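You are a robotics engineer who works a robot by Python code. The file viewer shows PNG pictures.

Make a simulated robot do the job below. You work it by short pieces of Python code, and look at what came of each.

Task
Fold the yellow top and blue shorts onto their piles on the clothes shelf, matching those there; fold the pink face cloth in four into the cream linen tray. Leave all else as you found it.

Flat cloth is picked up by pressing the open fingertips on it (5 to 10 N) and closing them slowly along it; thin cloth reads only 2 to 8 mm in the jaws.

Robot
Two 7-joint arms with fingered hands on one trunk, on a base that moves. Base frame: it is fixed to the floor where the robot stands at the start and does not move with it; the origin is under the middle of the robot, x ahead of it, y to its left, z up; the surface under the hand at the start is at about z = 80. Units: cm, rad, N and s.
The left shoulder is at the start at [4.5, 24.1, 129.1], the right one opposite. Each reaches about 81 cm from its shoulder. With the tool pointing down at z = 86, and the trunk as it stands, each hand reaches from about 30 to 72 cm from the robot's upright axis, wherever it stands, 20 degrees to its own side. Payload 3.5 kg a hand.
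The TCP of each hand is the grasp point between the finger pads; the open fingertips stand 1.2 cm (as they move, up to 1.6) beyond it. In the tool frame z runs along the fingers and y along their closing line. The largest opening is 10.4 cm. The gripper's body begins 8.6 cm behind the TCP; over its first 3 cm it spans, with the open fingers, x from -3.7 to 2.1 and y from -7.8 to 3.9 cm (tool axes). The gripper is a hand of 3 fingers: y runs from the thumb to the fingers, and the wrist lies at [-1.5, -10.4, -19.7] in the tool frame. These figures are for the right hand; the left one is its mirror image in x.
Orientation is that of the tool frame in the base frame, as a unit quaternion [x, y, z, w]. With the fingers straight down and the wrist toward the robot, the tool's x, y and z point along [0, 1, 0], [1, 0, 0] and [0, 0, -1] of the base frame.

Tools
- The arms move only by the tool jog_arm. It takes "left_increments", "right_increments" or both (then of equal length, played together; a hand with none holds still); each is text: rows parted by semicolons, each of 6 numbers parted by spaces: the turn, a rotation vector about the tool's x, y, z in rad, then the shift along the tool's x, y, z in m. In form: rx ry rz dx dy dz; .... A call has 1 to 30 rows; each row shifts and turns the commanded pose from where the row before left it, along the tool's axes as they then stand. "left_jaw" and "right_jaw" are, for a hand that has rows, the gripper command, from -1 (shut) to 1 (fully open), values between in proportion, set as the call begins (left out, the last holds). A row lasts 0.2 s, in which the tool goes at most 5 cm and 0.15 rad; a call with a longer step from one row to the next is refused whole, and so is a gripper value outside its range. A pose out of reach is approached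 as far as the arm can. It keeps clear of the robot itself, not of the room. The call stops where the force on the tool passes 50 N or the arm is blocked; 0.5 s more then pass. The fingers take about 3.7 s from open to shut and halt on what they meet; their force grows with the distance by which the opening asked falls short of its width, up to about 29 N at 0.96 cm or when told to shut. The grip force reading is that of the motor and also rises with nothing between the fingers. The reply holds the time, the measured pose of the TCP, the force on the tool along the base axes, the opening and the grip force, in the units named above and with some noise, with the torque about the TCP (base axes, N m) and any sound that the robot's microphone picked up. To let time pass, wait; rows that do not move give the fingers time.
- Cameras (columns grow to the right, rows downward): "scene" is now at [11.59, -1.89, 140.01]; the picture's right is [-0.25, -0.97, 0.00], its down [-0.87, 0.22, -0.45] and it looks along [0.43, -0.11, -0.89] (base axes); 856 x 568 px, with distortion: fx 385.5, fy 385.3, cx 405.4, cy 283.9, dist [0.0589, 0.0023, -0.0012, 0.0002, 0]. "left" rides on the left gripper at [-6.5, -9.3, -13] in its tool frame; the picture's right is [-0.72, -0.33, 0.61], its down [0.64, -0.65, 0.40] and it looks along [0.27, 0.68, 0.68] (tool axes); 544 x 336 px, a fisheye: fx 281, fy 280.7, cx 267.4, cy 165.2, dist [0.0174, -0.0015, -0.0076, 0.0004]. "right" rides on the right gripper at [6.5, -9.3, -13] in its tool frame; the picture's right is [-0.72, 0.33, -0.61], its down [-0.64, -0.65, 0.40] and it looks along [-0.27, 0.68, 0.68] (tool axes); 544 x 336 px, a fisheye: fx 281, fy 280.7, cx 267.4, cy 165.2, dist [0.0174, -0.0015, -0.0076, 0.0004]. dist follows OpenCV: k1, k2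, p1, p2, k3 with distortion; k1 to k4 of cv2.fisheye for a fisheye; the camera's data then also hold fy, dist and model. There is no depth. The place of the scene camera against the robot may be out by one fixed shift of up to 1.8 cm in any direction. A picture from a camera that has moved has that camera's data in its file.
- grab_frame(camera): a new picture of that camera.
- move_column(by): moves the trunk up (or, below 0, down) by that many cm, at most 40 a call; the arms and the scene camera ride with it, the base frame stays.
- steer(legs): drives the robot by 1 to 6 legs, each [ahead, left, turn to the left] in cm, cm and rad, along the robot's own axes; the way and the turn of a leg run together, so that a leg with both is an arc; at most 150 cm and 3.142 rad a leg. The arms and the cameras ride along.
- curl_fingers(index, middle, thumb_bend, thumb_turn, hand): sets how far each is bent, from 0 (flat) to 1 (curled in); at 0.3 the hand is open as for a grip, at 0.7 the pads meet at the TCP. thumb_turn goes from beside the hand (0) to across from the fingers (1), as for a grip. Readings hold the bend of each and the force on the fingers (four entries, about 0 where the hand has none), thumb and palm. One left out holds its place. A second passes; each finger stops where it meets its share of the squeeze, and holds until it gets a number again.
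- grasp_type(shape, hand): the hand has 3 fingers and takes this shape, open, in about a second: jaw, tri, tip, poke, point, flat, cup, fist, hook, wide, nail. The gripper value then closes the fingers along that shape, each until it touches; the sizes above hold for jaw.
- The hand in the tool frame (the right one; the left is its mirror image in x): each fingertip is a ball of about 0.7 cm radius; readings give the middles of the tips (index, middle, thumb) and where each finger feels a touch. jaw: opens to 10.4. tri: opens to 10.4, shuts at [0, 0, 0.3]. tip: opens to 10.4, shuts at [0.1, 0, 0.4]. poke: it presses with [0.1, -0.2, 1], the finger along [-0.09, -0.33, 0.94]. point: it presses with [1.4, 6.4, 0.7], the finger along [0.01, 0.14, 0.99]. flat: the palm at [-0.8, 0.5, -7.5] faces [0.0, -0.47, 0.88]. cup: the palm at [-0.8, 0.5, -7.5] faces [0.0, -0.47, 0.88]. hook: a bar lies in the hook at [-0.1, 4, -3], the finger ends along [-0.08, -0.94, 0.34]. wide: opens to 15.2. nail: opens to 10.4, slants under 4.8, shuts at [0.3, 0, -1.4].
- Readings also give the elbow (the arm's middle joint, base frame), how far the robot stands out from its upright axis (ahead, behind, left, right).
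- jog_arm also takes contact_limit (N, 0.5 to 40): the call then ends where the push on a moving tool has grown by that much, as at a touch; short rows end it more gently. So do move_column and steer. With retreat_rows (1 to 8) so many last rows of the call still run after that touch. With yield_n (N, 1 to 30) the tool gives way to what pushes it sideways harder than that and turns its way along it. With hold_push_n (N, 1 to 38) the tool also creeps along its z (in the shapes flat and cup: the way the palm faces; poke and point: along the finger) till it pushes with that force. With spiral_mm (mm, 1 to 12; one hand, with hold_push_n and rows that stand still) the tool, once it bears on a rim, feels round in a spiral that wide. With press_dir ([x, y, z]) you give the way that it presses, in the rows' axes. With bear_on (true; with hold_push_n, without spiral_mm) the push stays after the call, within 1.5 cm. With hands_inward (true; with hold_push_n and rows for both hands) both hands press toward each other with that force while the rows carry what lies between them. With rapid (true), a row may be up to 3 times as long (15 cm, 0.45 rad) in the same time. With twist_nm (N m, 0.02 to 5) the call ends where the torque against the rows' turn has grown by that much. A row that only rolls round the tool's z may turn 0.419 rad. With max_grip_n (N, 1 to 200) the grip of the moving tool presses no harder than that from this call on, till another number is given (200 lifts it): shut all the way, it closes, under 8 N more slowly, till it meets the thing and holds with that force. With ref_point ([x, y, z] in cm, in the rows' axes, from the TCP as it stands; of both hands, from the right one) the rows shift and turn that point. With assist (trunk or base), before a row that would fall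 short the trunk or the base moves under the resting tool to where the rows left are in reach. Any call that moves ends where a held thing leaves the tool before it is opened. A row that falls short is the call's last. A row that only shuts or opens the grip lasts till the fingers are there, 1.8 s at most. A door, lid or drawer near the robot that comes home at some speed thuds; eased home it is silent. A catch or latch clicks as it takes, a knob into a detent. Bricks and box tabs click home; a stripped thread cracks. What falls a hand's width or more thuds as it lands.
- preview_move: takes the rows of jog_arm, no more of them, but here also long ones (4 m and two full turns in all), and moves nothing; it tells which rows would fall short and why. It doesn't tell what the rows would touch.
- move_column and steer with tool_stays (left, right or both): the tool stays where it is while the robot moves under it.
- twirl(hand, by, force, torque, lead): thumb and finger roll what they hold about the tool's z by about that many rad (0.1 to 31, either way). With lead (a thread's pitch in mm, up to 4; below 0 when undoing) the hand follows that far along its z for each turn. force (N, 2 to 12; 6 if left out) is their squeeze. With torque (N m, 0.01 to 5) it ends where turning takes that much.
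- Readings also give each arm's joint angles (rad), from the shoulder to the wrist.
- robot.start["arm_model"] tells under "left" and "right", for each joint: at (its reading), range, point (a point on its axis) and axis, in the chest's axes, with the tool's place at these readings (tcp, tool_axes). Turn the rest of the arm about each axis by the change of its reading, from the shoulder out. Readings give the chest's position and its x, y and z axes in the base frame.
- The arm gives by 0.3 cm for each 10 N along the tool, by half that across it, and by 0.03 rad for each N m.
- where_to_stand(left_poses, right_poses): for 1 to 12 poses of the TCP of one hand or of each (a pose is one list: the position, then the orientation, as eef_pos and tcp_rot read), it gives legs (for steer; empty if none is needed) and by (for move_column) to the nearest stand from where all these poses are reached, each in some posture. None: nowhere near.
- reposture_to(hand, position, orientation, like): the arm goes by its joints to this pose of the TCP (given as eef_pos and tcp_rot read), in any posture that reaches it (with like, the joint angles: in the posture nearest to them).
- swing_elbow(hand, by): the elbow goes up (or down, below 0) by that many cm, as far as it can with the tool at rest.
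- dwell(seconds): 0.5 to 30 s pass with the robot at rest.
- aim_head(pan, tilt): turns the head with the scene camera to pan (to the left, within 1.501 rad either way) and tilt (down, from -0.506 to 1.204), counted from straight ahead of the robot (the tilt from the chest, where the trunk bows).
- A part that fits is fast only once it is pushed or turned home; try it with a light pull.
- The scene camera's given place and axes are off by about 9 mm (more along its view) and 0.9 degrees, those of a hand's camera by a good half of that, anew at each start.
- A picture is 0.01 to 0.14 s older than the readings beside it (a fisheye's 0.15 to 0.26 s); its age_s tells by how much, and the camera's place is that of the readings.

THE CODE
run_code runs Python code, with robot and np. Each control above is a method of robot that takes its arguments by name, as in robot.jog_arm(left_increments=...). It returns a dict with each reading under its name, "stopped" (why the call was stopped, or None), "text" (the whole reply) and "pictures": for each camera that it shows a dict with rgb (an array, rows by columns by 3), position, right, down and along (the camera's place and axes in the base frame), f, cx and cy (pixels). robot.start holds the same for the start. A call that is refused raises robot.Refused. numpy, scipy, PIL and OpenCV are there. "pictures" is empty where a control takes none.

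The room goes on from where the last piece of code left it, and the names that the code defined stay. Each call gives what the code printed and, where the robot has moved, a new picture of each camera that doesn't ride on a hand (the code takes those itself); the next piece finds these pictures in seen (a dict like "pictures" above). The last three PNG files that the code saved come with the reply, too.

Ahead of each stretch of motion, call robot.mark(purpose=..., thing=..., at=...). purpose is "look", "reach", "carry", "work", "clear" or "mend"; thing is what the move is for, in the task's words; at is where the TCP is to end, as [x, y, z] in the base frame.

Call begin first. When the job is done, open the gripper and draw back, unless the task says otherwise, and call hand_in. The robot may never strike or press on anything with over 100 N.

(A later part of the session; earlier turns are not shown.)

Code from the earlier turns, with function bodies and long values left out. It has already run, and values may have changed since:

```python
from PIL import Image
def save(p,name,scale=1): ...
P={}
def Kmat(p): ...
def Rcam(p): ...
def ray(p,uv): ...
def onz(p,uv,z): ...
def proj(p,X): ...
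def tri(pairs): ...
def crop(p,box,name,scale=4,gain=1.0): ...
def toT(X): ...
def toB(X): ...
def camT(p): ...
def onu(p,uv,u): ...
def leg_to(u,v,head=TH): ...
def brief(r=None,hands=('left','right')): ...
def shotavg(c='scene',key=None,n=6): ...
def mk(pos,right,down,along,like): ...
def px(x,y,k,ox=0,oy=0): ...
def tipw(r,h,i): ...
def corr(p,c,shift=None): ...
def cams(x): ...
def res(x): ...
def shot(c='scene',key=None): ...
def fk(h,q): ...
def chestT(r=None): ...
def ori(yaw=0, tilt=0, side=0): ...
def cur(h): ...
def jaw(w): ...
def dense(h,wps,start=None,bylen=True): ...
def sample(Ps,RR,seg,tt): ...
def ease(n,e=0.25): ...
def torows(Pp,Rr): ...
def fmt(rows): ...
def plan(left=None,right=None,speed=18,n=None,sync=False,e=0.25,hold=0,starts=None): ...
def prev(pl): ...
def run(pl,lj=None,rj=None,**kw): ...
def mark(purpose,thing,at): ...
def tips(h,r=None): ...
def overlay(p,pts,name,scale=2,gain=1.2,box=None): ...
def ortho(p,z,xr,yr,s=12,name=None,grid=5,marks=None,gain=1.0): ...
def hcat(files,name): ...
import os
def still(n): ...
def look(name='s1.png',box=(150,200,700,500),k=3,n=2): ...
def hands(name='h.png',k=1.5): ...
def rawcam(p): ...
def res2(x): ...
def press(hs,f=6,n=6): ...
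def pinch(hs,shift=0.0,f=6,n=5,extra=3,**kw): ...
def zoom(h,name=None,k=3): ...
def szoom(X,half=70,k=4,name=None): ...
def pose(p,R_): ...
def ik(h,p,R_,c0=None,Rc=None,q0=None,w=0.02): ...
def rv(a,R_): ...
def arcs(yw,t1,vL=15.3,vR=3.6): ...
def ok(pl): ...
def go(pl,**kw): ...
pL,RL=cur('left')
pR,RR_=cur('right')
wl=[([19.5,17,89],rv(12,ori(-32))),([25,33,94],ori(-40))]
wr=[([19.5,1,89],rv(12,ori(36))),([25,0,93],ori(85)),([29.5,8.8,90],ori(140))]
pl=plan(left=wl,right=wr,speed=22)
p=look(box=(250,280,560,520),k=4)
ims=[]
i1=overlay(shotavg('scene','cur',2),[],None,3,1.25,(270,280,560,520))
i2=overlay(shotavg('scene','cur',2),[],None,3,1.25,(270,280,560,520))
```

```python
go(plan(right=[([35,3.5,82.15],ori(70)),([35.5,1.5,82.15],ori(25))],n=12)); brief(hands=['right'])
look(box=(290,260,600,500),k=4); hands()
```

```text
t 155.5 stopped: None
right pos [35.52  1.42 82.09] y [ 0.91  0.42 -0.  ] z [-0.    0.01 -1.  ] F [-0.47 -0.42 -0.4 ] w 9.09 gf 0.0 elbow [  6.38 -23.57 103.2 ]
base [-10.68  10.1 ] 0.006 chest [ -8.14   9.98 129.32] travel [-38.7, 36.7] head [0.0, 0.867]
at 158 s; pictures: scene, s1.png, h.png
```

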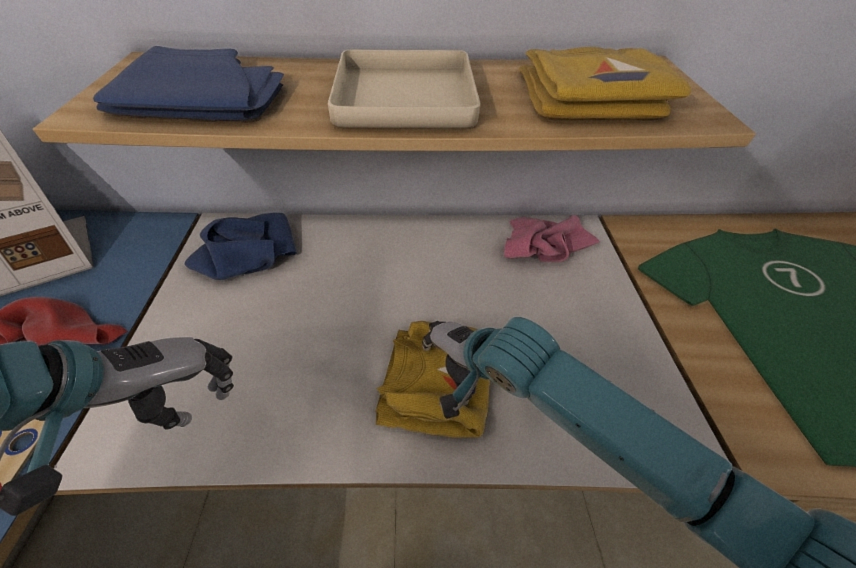

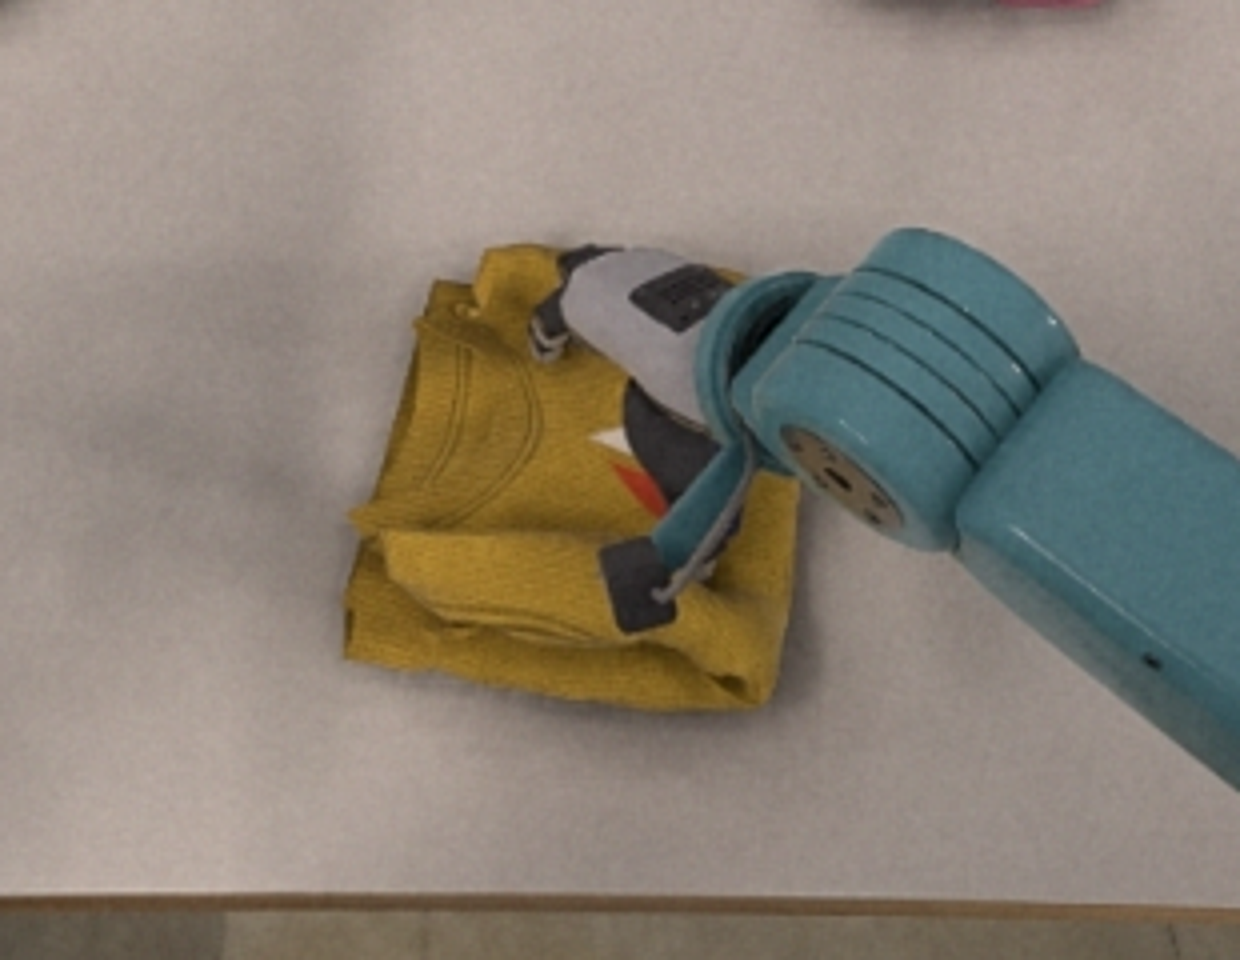

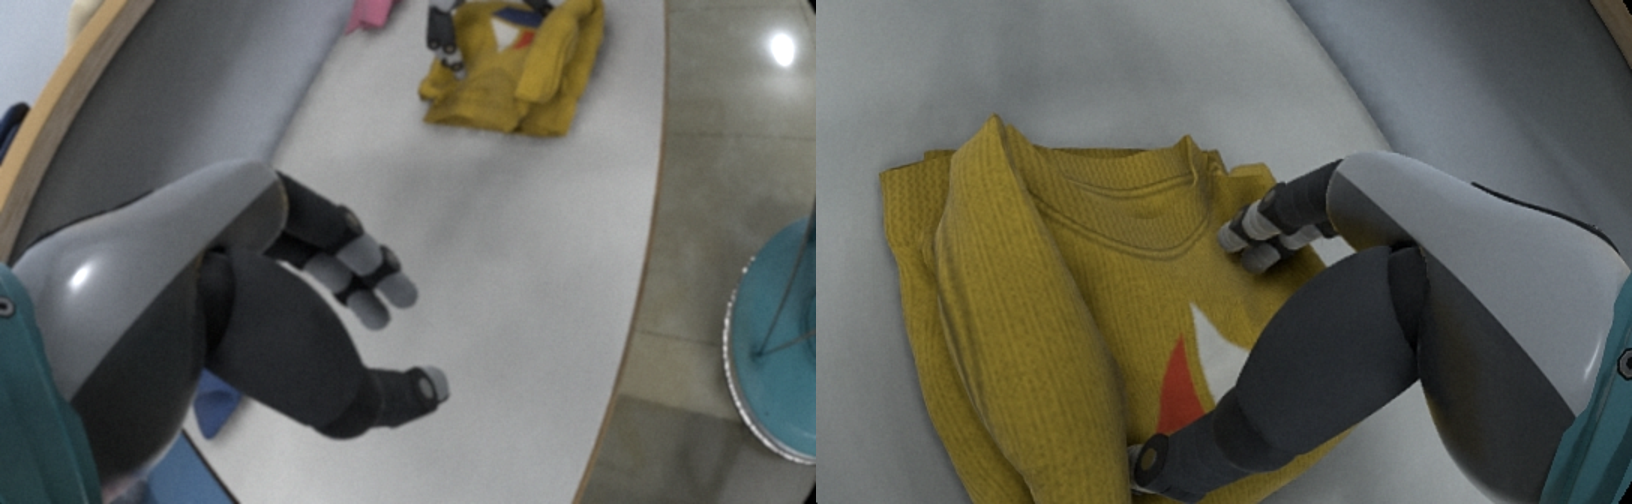

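```python
pl=plan(right=[([36,-1.5,82.15],ori(-15)),([36.5,-5,82.15],ori(-54))],n=14)
go(pl); brief(hands=['right'])
p=look(box=(310,260,620,500),k=4); hands()
ortho(p,81.5,(22,52),(-20,10),24,'o1.png',grid=2,gain=1.4)
```

```text
t 163.6 stopped: None
right pos [36.47 -4.96 82.11] y [ 0.59 -0.81 -0.  ] z [-0.  0. -1.] F [-0.12 -0.49  2.7 ] w 8.93 gf 0.0 elbow [  5.73 -12.78 101.3 ]
base [-10.68  10.1 ] 0.006 chest [ -8.12   9.99 129.29] travel [-38.7, 36.7] head [0.0, 0.867]
at 166 s; pictures: scene, s1.png, h.png, o1.png
```

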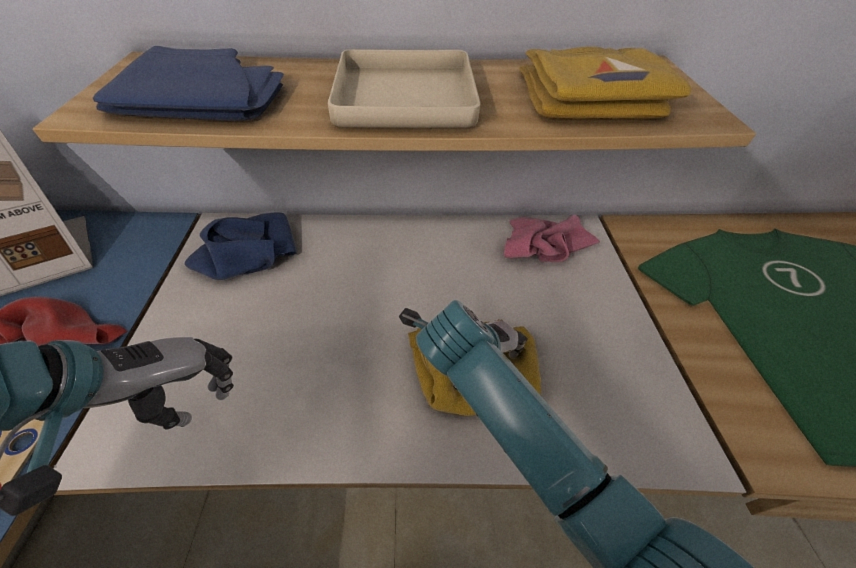

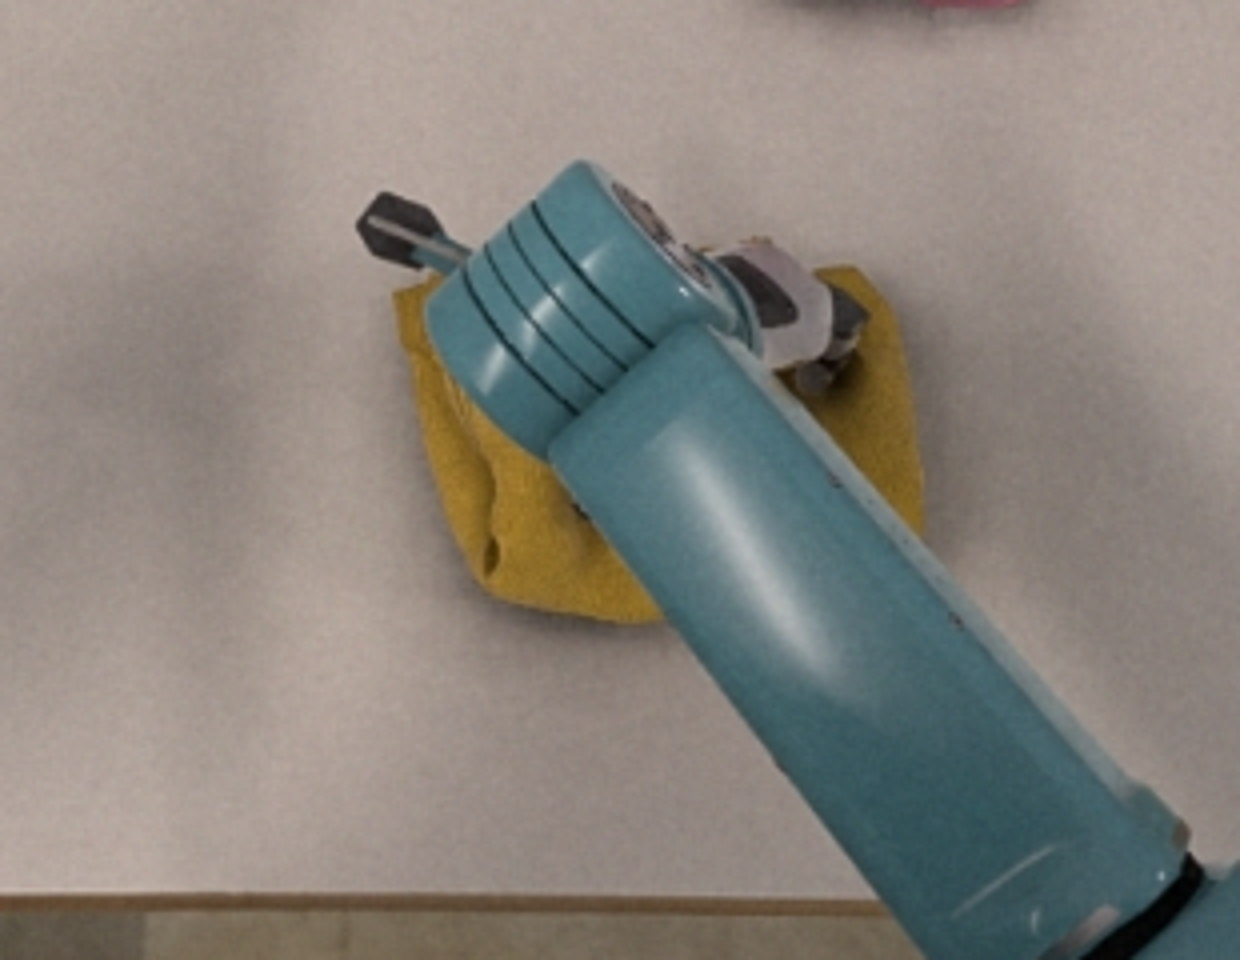

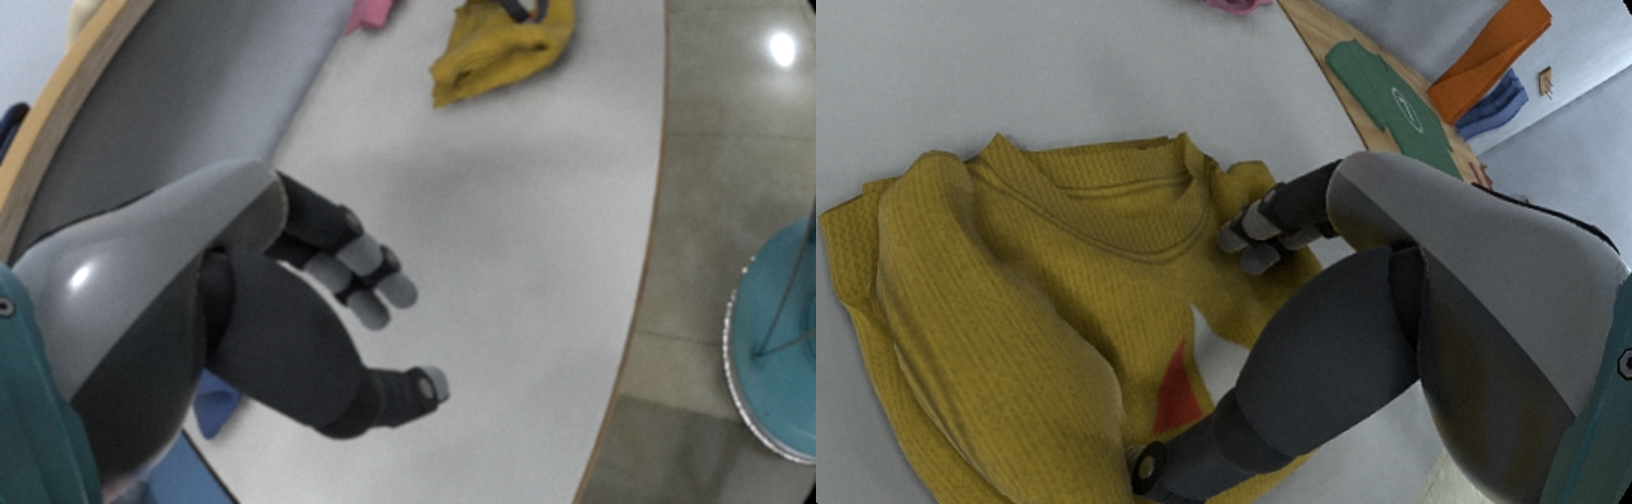

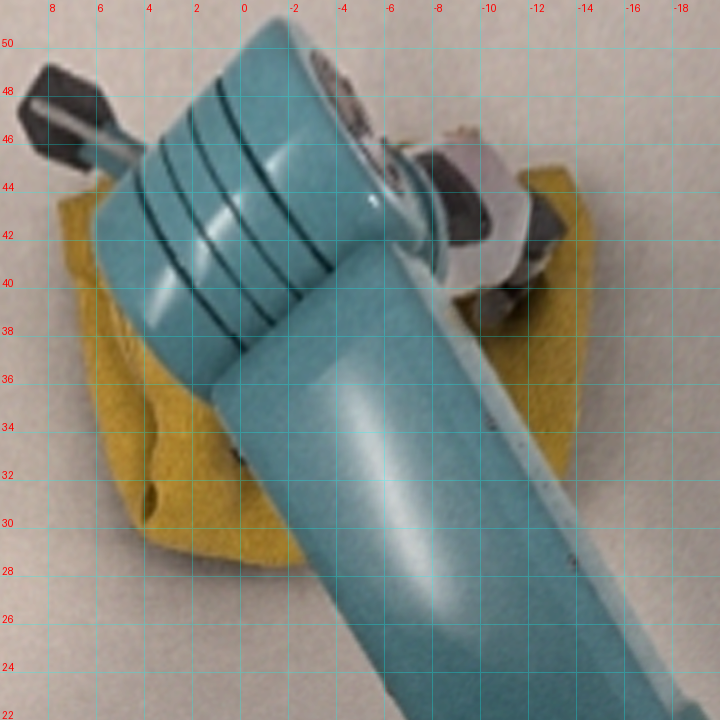

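```python
mark("clear","yellow top",[26,-17,91])
wr=[([36.5,-5,87],ori(-50)),([31,-12,91],ori(-10)),([26,-18,91],ori(30))]
wl=[([25,25,94],ori(-45)),([25,18,93],ori(-50)),([27,13,91],ori(-55))]
go(plan(left=wl,right=wr,speed=22),rj=jaw(3.5)); brief()
p=look(box=(310,260,620,500),k=4); hands()
ims=[]
for p_ in (P['L'],P['R'],p):
    ortho(p_,82,(24,50),(-18,10),20,'a.png',grid=2,gain=1.5); ims.append(Image.open('a.png').copy())
hcat(ims,'o1.png'); os.remove('a.png')
```

```text
t 170.0 stopped: None
left pos [26.88 13.04 90.98] y [ 0.57 -0.82 -0.  ] z [ 0.  0. -1.] F [ 3.17 -0.83 -1.2 ] w 3.04 gf 0.1 elbow [  7.56  45.54 104.7 ]
right pos [ 25.93 -17.99  91.01] y [0.87 0.49 0.  ] z [ 0.01 -0.   -1.  ] F [ 1.02 -0.87 -1.2 ] w 3.63 gf 0.0 elbow [ -4.66 -40.84 115.1 ]
base [-10.68  10.1 ] 0.006 chest [ -8.12  10.   129.31] travel [-38.7, 36.7] head [0.0, 0.867]
at 170 s; pictures: scene, s1.png, h.png, o1.png
```

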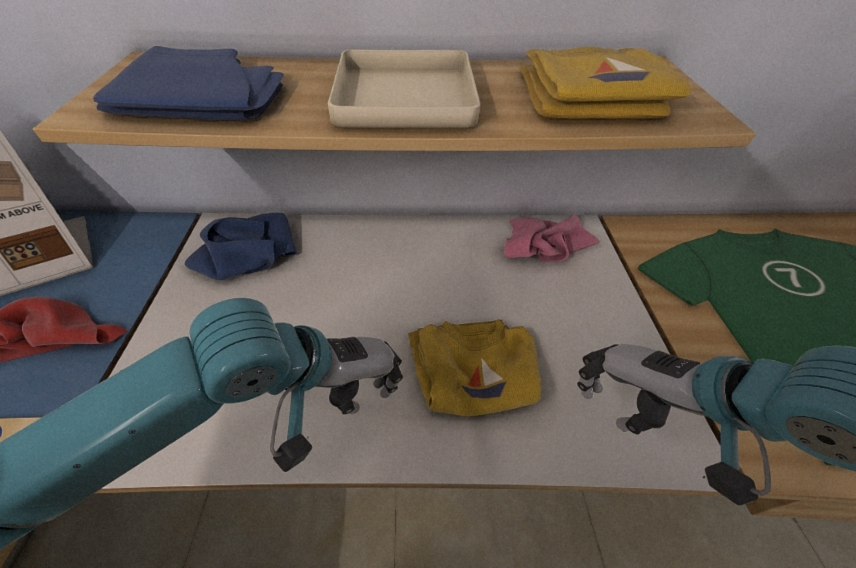

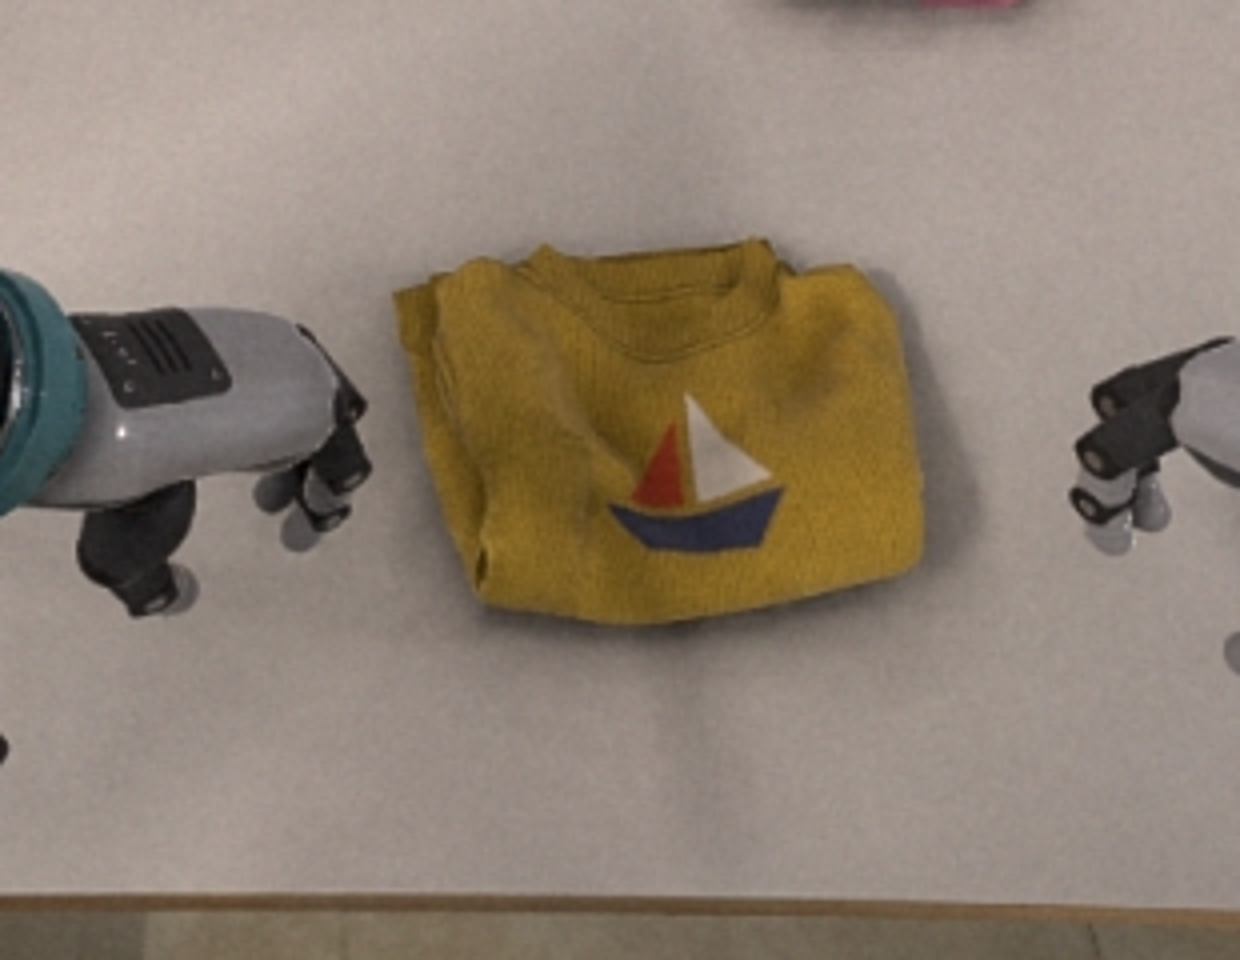

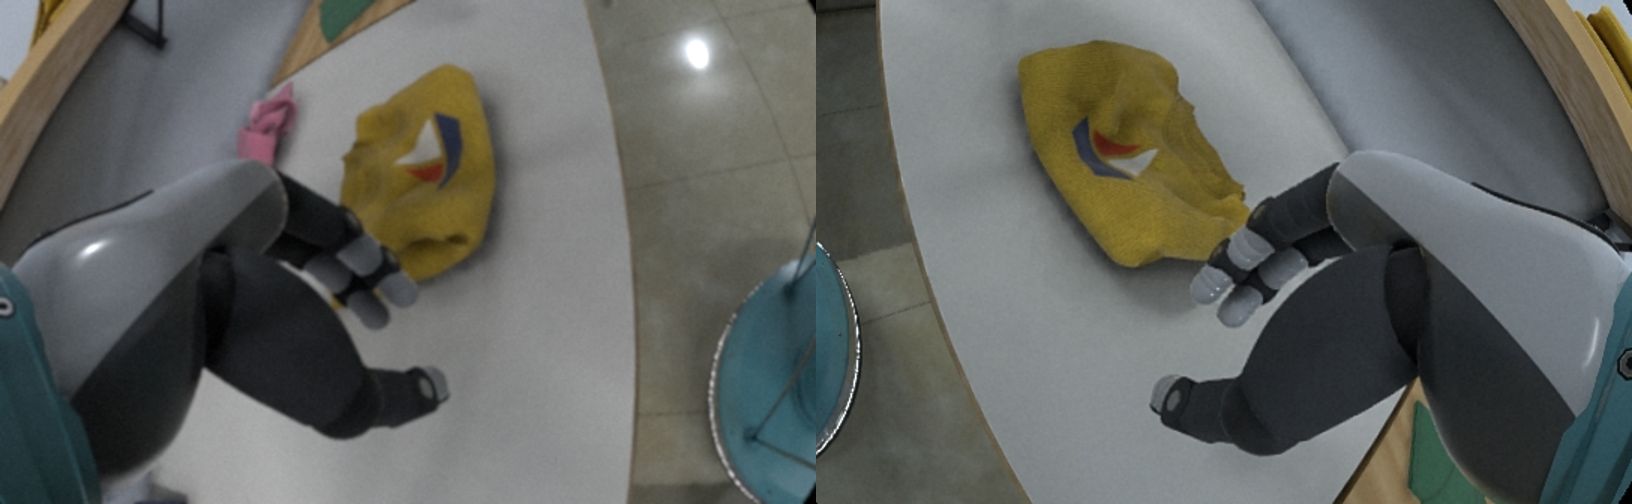

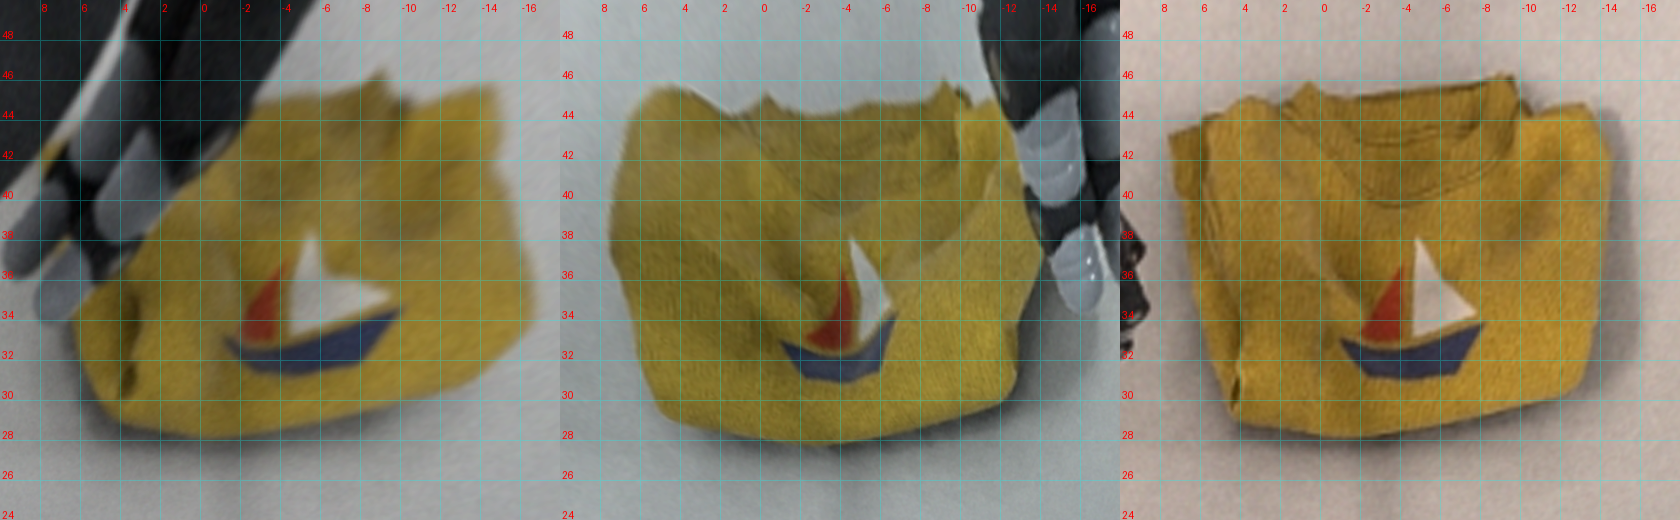

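```python
mark("mend","yellow top",[42,12,84])
go(plan(left=[([36,13.5,88],ori(-70)),([42.5,12.5,84.5],ori(-82))],right=[([33,-21,88],ori(60)),([40,-20.5,85],ori(82))],speed=18)); brief()
p=look(box=(310,260,620,500),k=4)
L=shotavg('left','L',4);R=shotavg('right','R',4)
hcat([overlay(L,[],None,3,1.5,(140,0,440,260)),overlay(R,[],None,3,1.5,(100,0,400,260))],'h.png')
```

```text
t 172.6 stopped: None
left pos [42.43 12.4  84.39] y [ 0.14 -0.99  0.  ] z [-0.01 -0.   -1.  ] F [ 4.59 -1.1  -1.2 ] w 3.04 gf 0.1 elbow [ 18.11  34.47 111.1 ]
right pos [ 40.02 -20.35  84.88] y [0.13 0.99 0.  ] z [-0.01  0.   -1.  ] F [ 0.04  0.67 -4.2 ] w 3.63 gf 0.0 elbow [ 13.25 -29.79 111.9 ]
base [-10.68  10.1 ] 0.006 chest [ -8.14   9.99 129.32] travel [-38.7, 36.7] head [0.0, 0.867]
at 173 s; pictures: scene, s1.png, h.png
```

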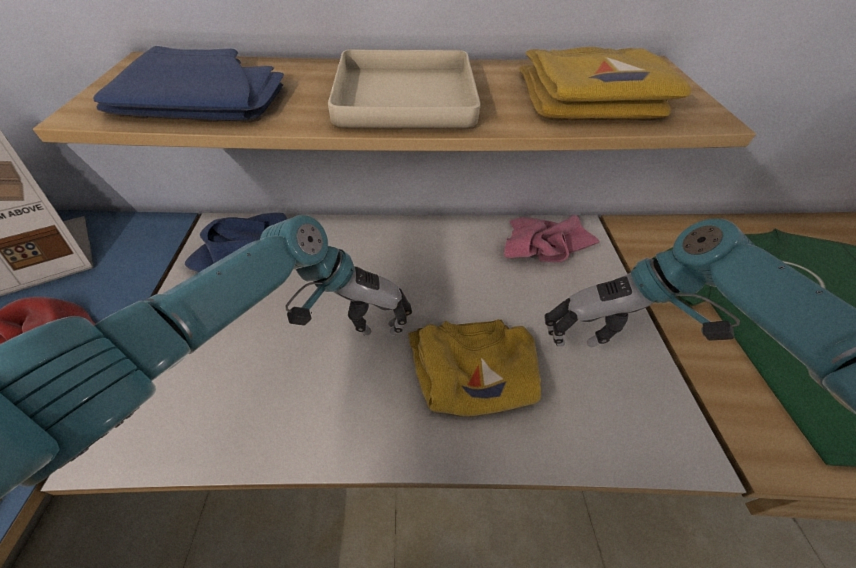

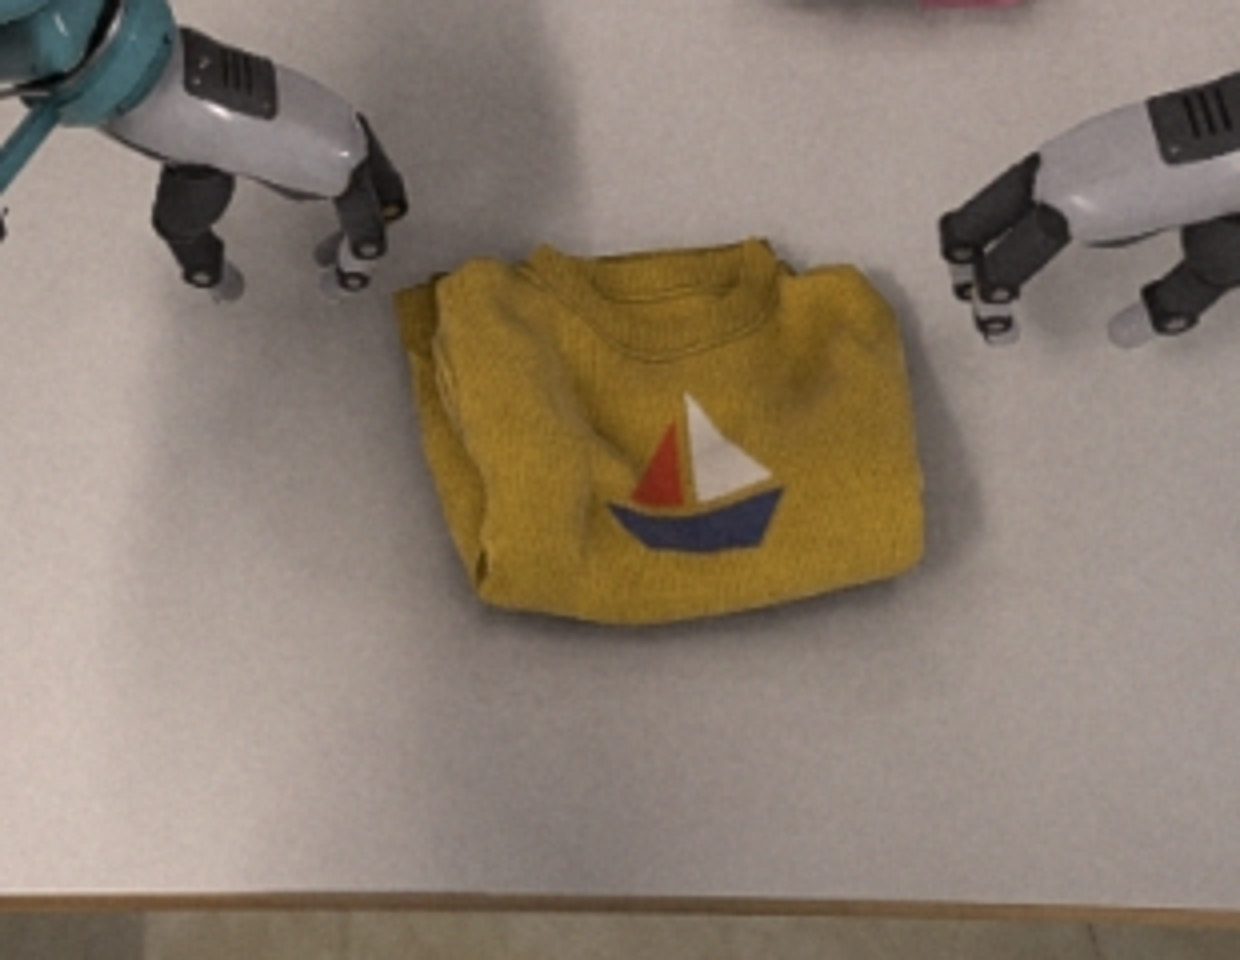

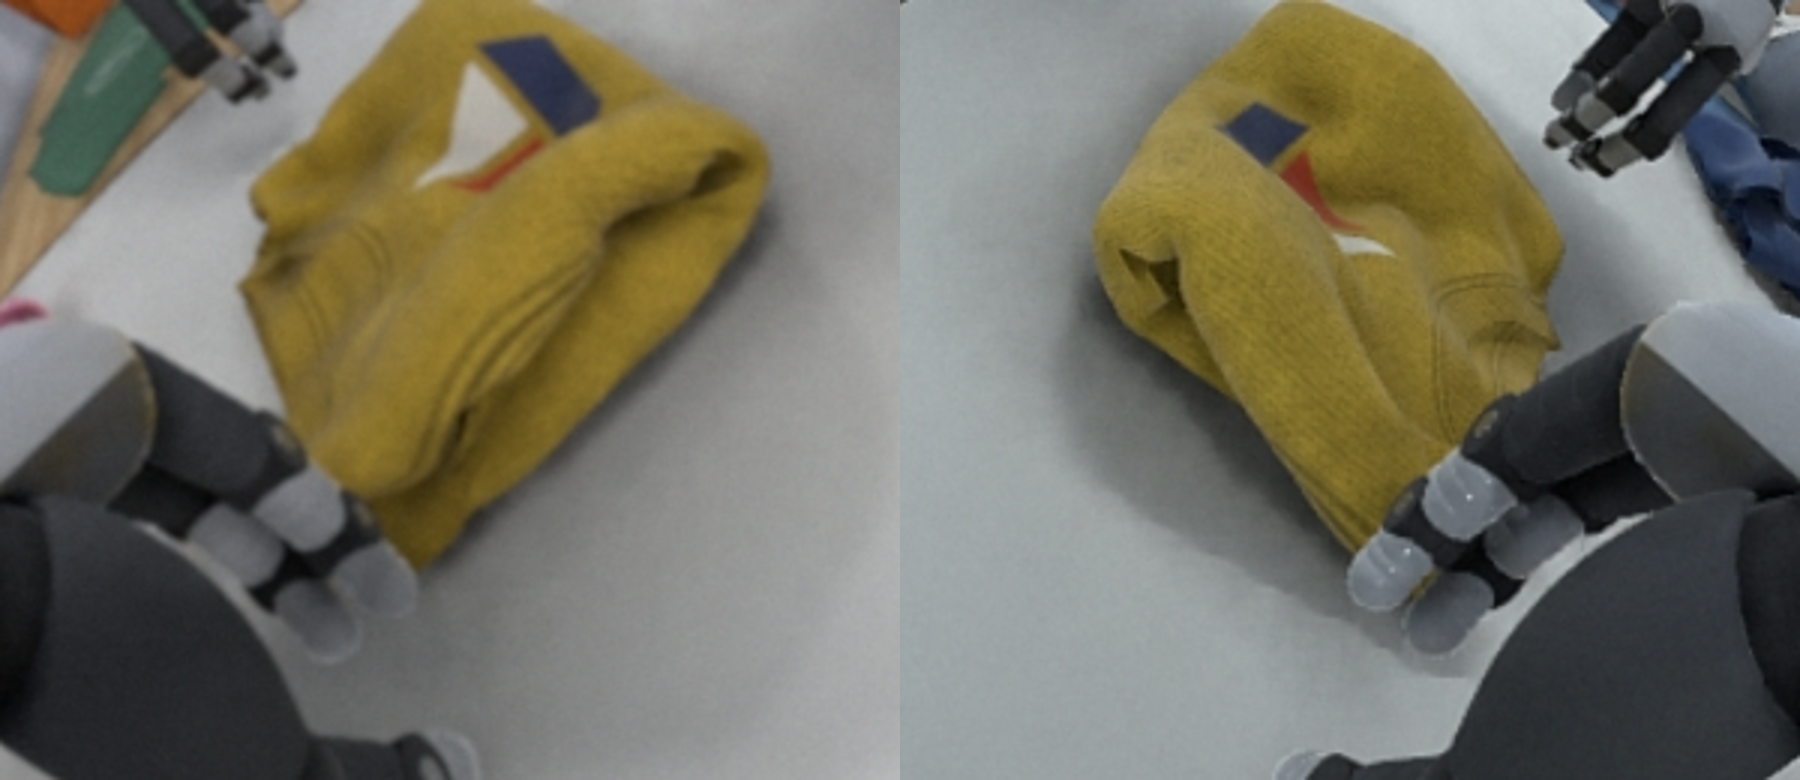

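```python
Sx=P['cur']
def sp(x,y): return (Sx,px(x,y,4,310,260))
def lp(x,y): return (L,px(x,y,3,140,0))
def rp(x,y): return (R,px(x-900,y,3,100,0))
print('hull R',tri([sp(783,487),lp(480,45)]))
print('hull L',tri([sp(609,505),rp(1258,103)]))
print('sail tip',tri([sp(688,392),lp(414,189),rp(1398,254)]))
print('sail R',tri([sp(772,473),lp(472,62)]))
print('collar R',tri([sp(752,240),lp(242,287)]))
print('collar L',tri([sp(545,246),rp(1560,348)]))
print('fold hole L',tri([sp(483,570),lp(722,172)]))
print('seam L',tri([sp(470,435),lp(600,245)]))
print('shoulder R',tri([sp(855,266),lp(252,195)]))
```

```text
hull R (array([32.9 , -7.64, 83.77]), [0.03, 0.03])
hull L (array([31.99, -1.25, 81.95]), [0.98, 0.98])
sail tip (array([37.94, -4.82, 82.39]), [0.02, 0.06, 0.04])
sail R (array([33.55, -7.35, 83.59]), [0.06, 0.06])
collar R (array([46.47, -9.09, 81.51]), [0.04, 0.04])
collar L (array([46.85,  0.39, 80.7 ]), [0.09, 0.09])
fold hole L (array([30.24,  4.1 , 82.47]), [0.19, 0.19])
seam L (array([34.54,  4.79, 84.02]), [0.47, 0.47])
shoulder R (array([ 44.33, -13.14,  82.52]), [0.03, 0.03])
at 173 s; pictures: none, as the robot has not moved
```

```python
mark("mend","yellow top",[41.3,4.4,82.5])
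R1_=ori(-82,19)
go(plan(left=[([42,8.5,87.5],ori(-82,10)),([41.3,4.5,86.2],R1_),([41.3,4.4,82.6],R1_)],speed=10,hold=1),lj=jaw(6.2)); brief(hands=['left']); print(tips('left'))
i1=overlay(shotavg('scene','cur',2),[],None,3,1.25,(310,260,600,480))
pL,RL=cur('left')
go(plan(left=[pL+[0,0,-0.05]],n=2,e=0,hold=5),lj=jaw(2.8)); brief(hands=['left']); print(tips('left'))
i2=overlay(shotavg('scene','cur',2),[],None,3,1.25,(310,260,600,480)); hcat([i1,i2],'s1.png'); hands()
```

```text
t 174.9 stopped: None
left pos [41.35  4.39 82.61] y [ 0.13 -0.94  0.32] z [ 0.05 -0.32 -0.95] F [ 4.26 -1.35 -0.9 ] w 5.93 gf 0.0 elbow [ 16.96  29.21 110.3 ]
base [-10.68  10.1 ] 0.006 chest [ -8.14  10.   129.32] travel [-38.7, 36.7] head [0.0, 0.867]
[[41.16  0.55 83.47]
 [42.95  0.8  83.49]
 [40.86  7.87 81.07]]
t 176.7 stopped: None
left pos [41.34  4.45 82.52] y [ 0.13 -0.94  0.32] z [ 0.05 -0.32 -0.95] F [ 4.26 -0.59 -0.7 ] w 1.87 gf 0.8 elbow [ 17.22  29.64 110.4 ]
base [-10.68  10.1 ] 0.006 chest [ -8.12   9.99 129.28] travel [-38.7, 36.7] head [0.0, 0.867]
[[40.87  2.97 82.56]
 [42.6   2.96 82.77]
 [41.11  5.65 81.91]]
at 177 s; pictures: scene, s1.png, h.png
```

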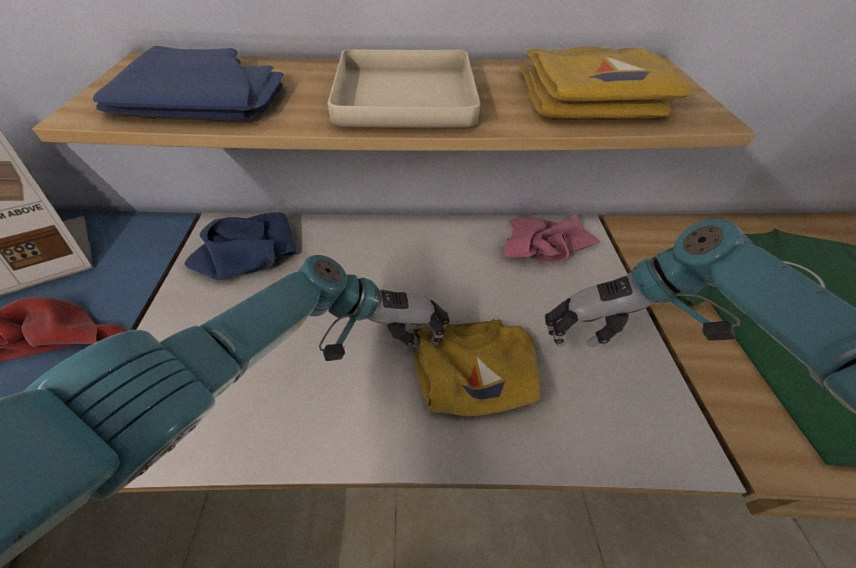

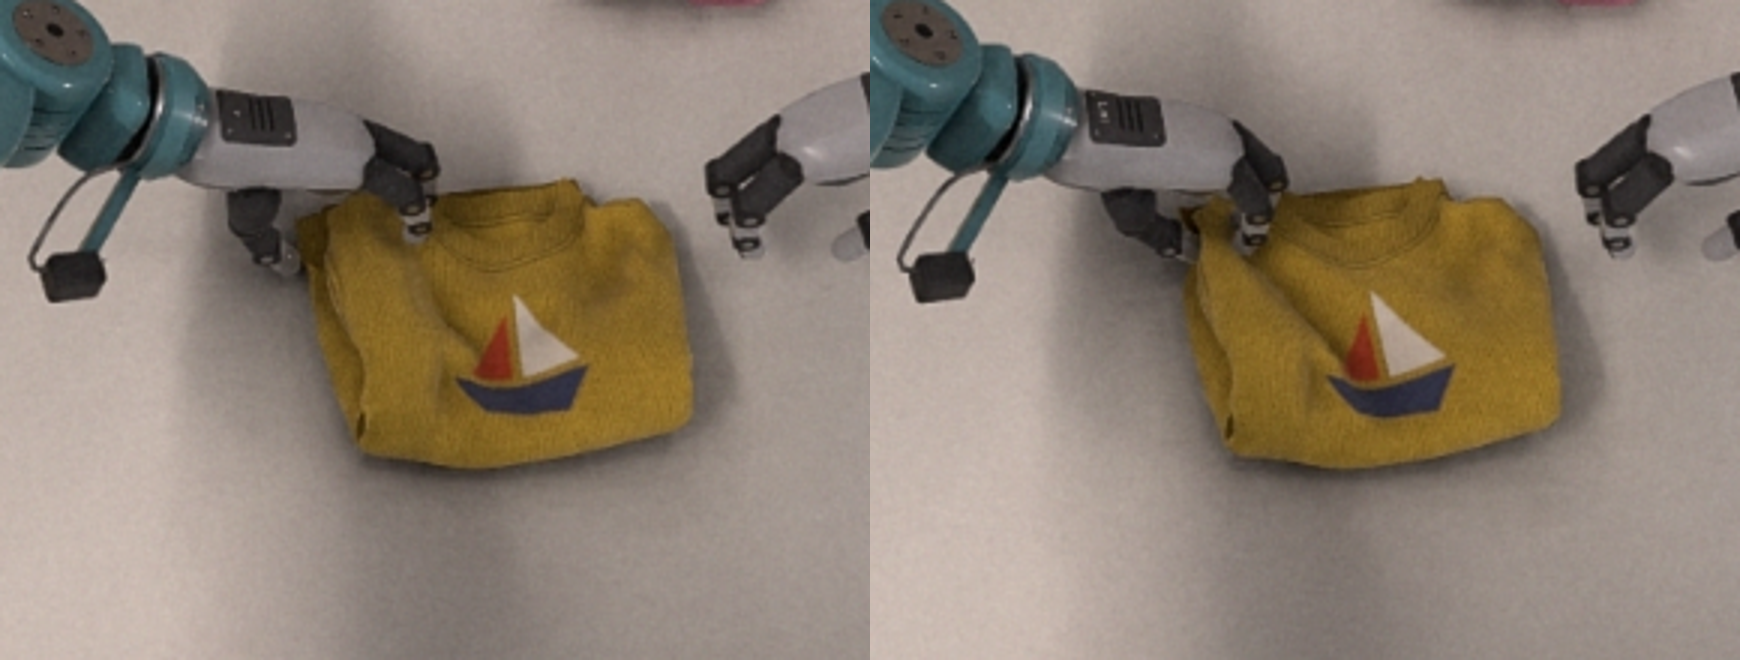

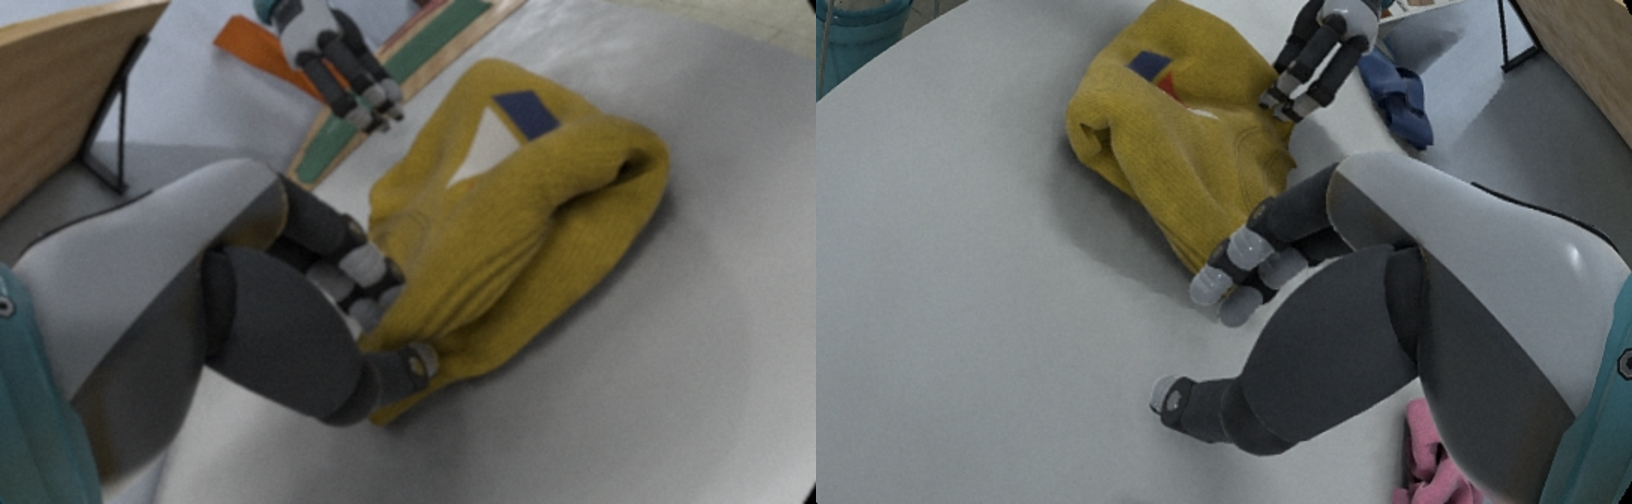

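```python
mark("mend","yellow top",[40.5,-15.2,82.3])
pL,RL=cur('left')
go(plan(left=[pL+[0,-0.05,0],pL+[0,-1.4,-0.2]],right=[([40.5,-18.2,82.4],ori(84,14)),([40.6,-15.1,82.3],ori(84,14))],sync=True,n=9)); brief()
i1=overlay(shotavg('scene','cur',2),[],None,3,1.25,(330,260,620,480))
mark("reach","yellow top",[30,-10,88])
pL,RL=cur('left')
go(plan(left=[pL+[0,0.2,0.6],pL+[0,0.6,4.5]],right=[[40.5,-16.5,83],[40,-18,86.5]],n=6),lj=jaw(4.4),rj=jaw(4.4))
go(plan(left=[([33,8,90],ori(-55,15)),([26,5,89],ori(-35,15))],right=[([33,-18,90],ori(55,15)),([27,-14,89],ori(35,15))],speed=20)); brief()
i2=overlay(shotavg('scene','cur',2),[],None,3,1.25,(330,260,620,480)); hcat([i1,i2],'s1.png'); hands()
ims=[]
for p_ in (P['L'],P['R'],P['cur']):
    ortho(p_,82.5,(24,50),(-18,10),20,'a.png',grid=2,gain=1.5); ims.append(Image.open('a.png').copy())
hcat(ims,'o1.png'); os.remove('a.png')
```

```text
t 178.9 stopped: None
left pos [41.36  2.99 82.36] y [ 0.13 -0.94  0.32] z [ 0.05 -0.32 -0.95] F [ 4.18  0.14 -1.  ] w 1.91 gf 0.9 elbow [ 18.05  26.63 112.6 ]
right pos [ 40.47 -15.18  82.44] y [0.1  0.97 0.23] z [ 0.03  0.23 -0.97] F [ 0.73 -0.45 -3.6 ] w 3.63 gf 0.0 elbow [ 15.32 -25.44 111.  ]
base [-10.68  10.1 ] 0.006 chest [ -8.12   9.98 129.31] travel [-38.7, 36.7] head [0.0, 0.867]
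t 182.9 stopped: None
left pos [25.96  5.   89.07] y [ 0.79 -0.55  0.26] z [ 0.21 -0.15 -0.97] F [ 2.26 -0.46 -0.4 ] w 4.29 gf 0.0 elbow [  4.99  41.09 101.9 ]
right pos [ 26.98 -13.99  89.07] y [0.79 0.55 0.26] z [ 0.21  0.15 -0.97] F [ 1.15 -0.16 -1.5 ] w 4.49 gf 0.1 elbow [ -8.33 -37.83 110.5 ]
base [-10.68  10.1 ] 0.006 chest [ -8.1    9.98 129.25] travel [-38.7, 36.7] head [0.0, 0.867]
at 183 s; pictures: scene, s1.png, h.png, o1.png
```

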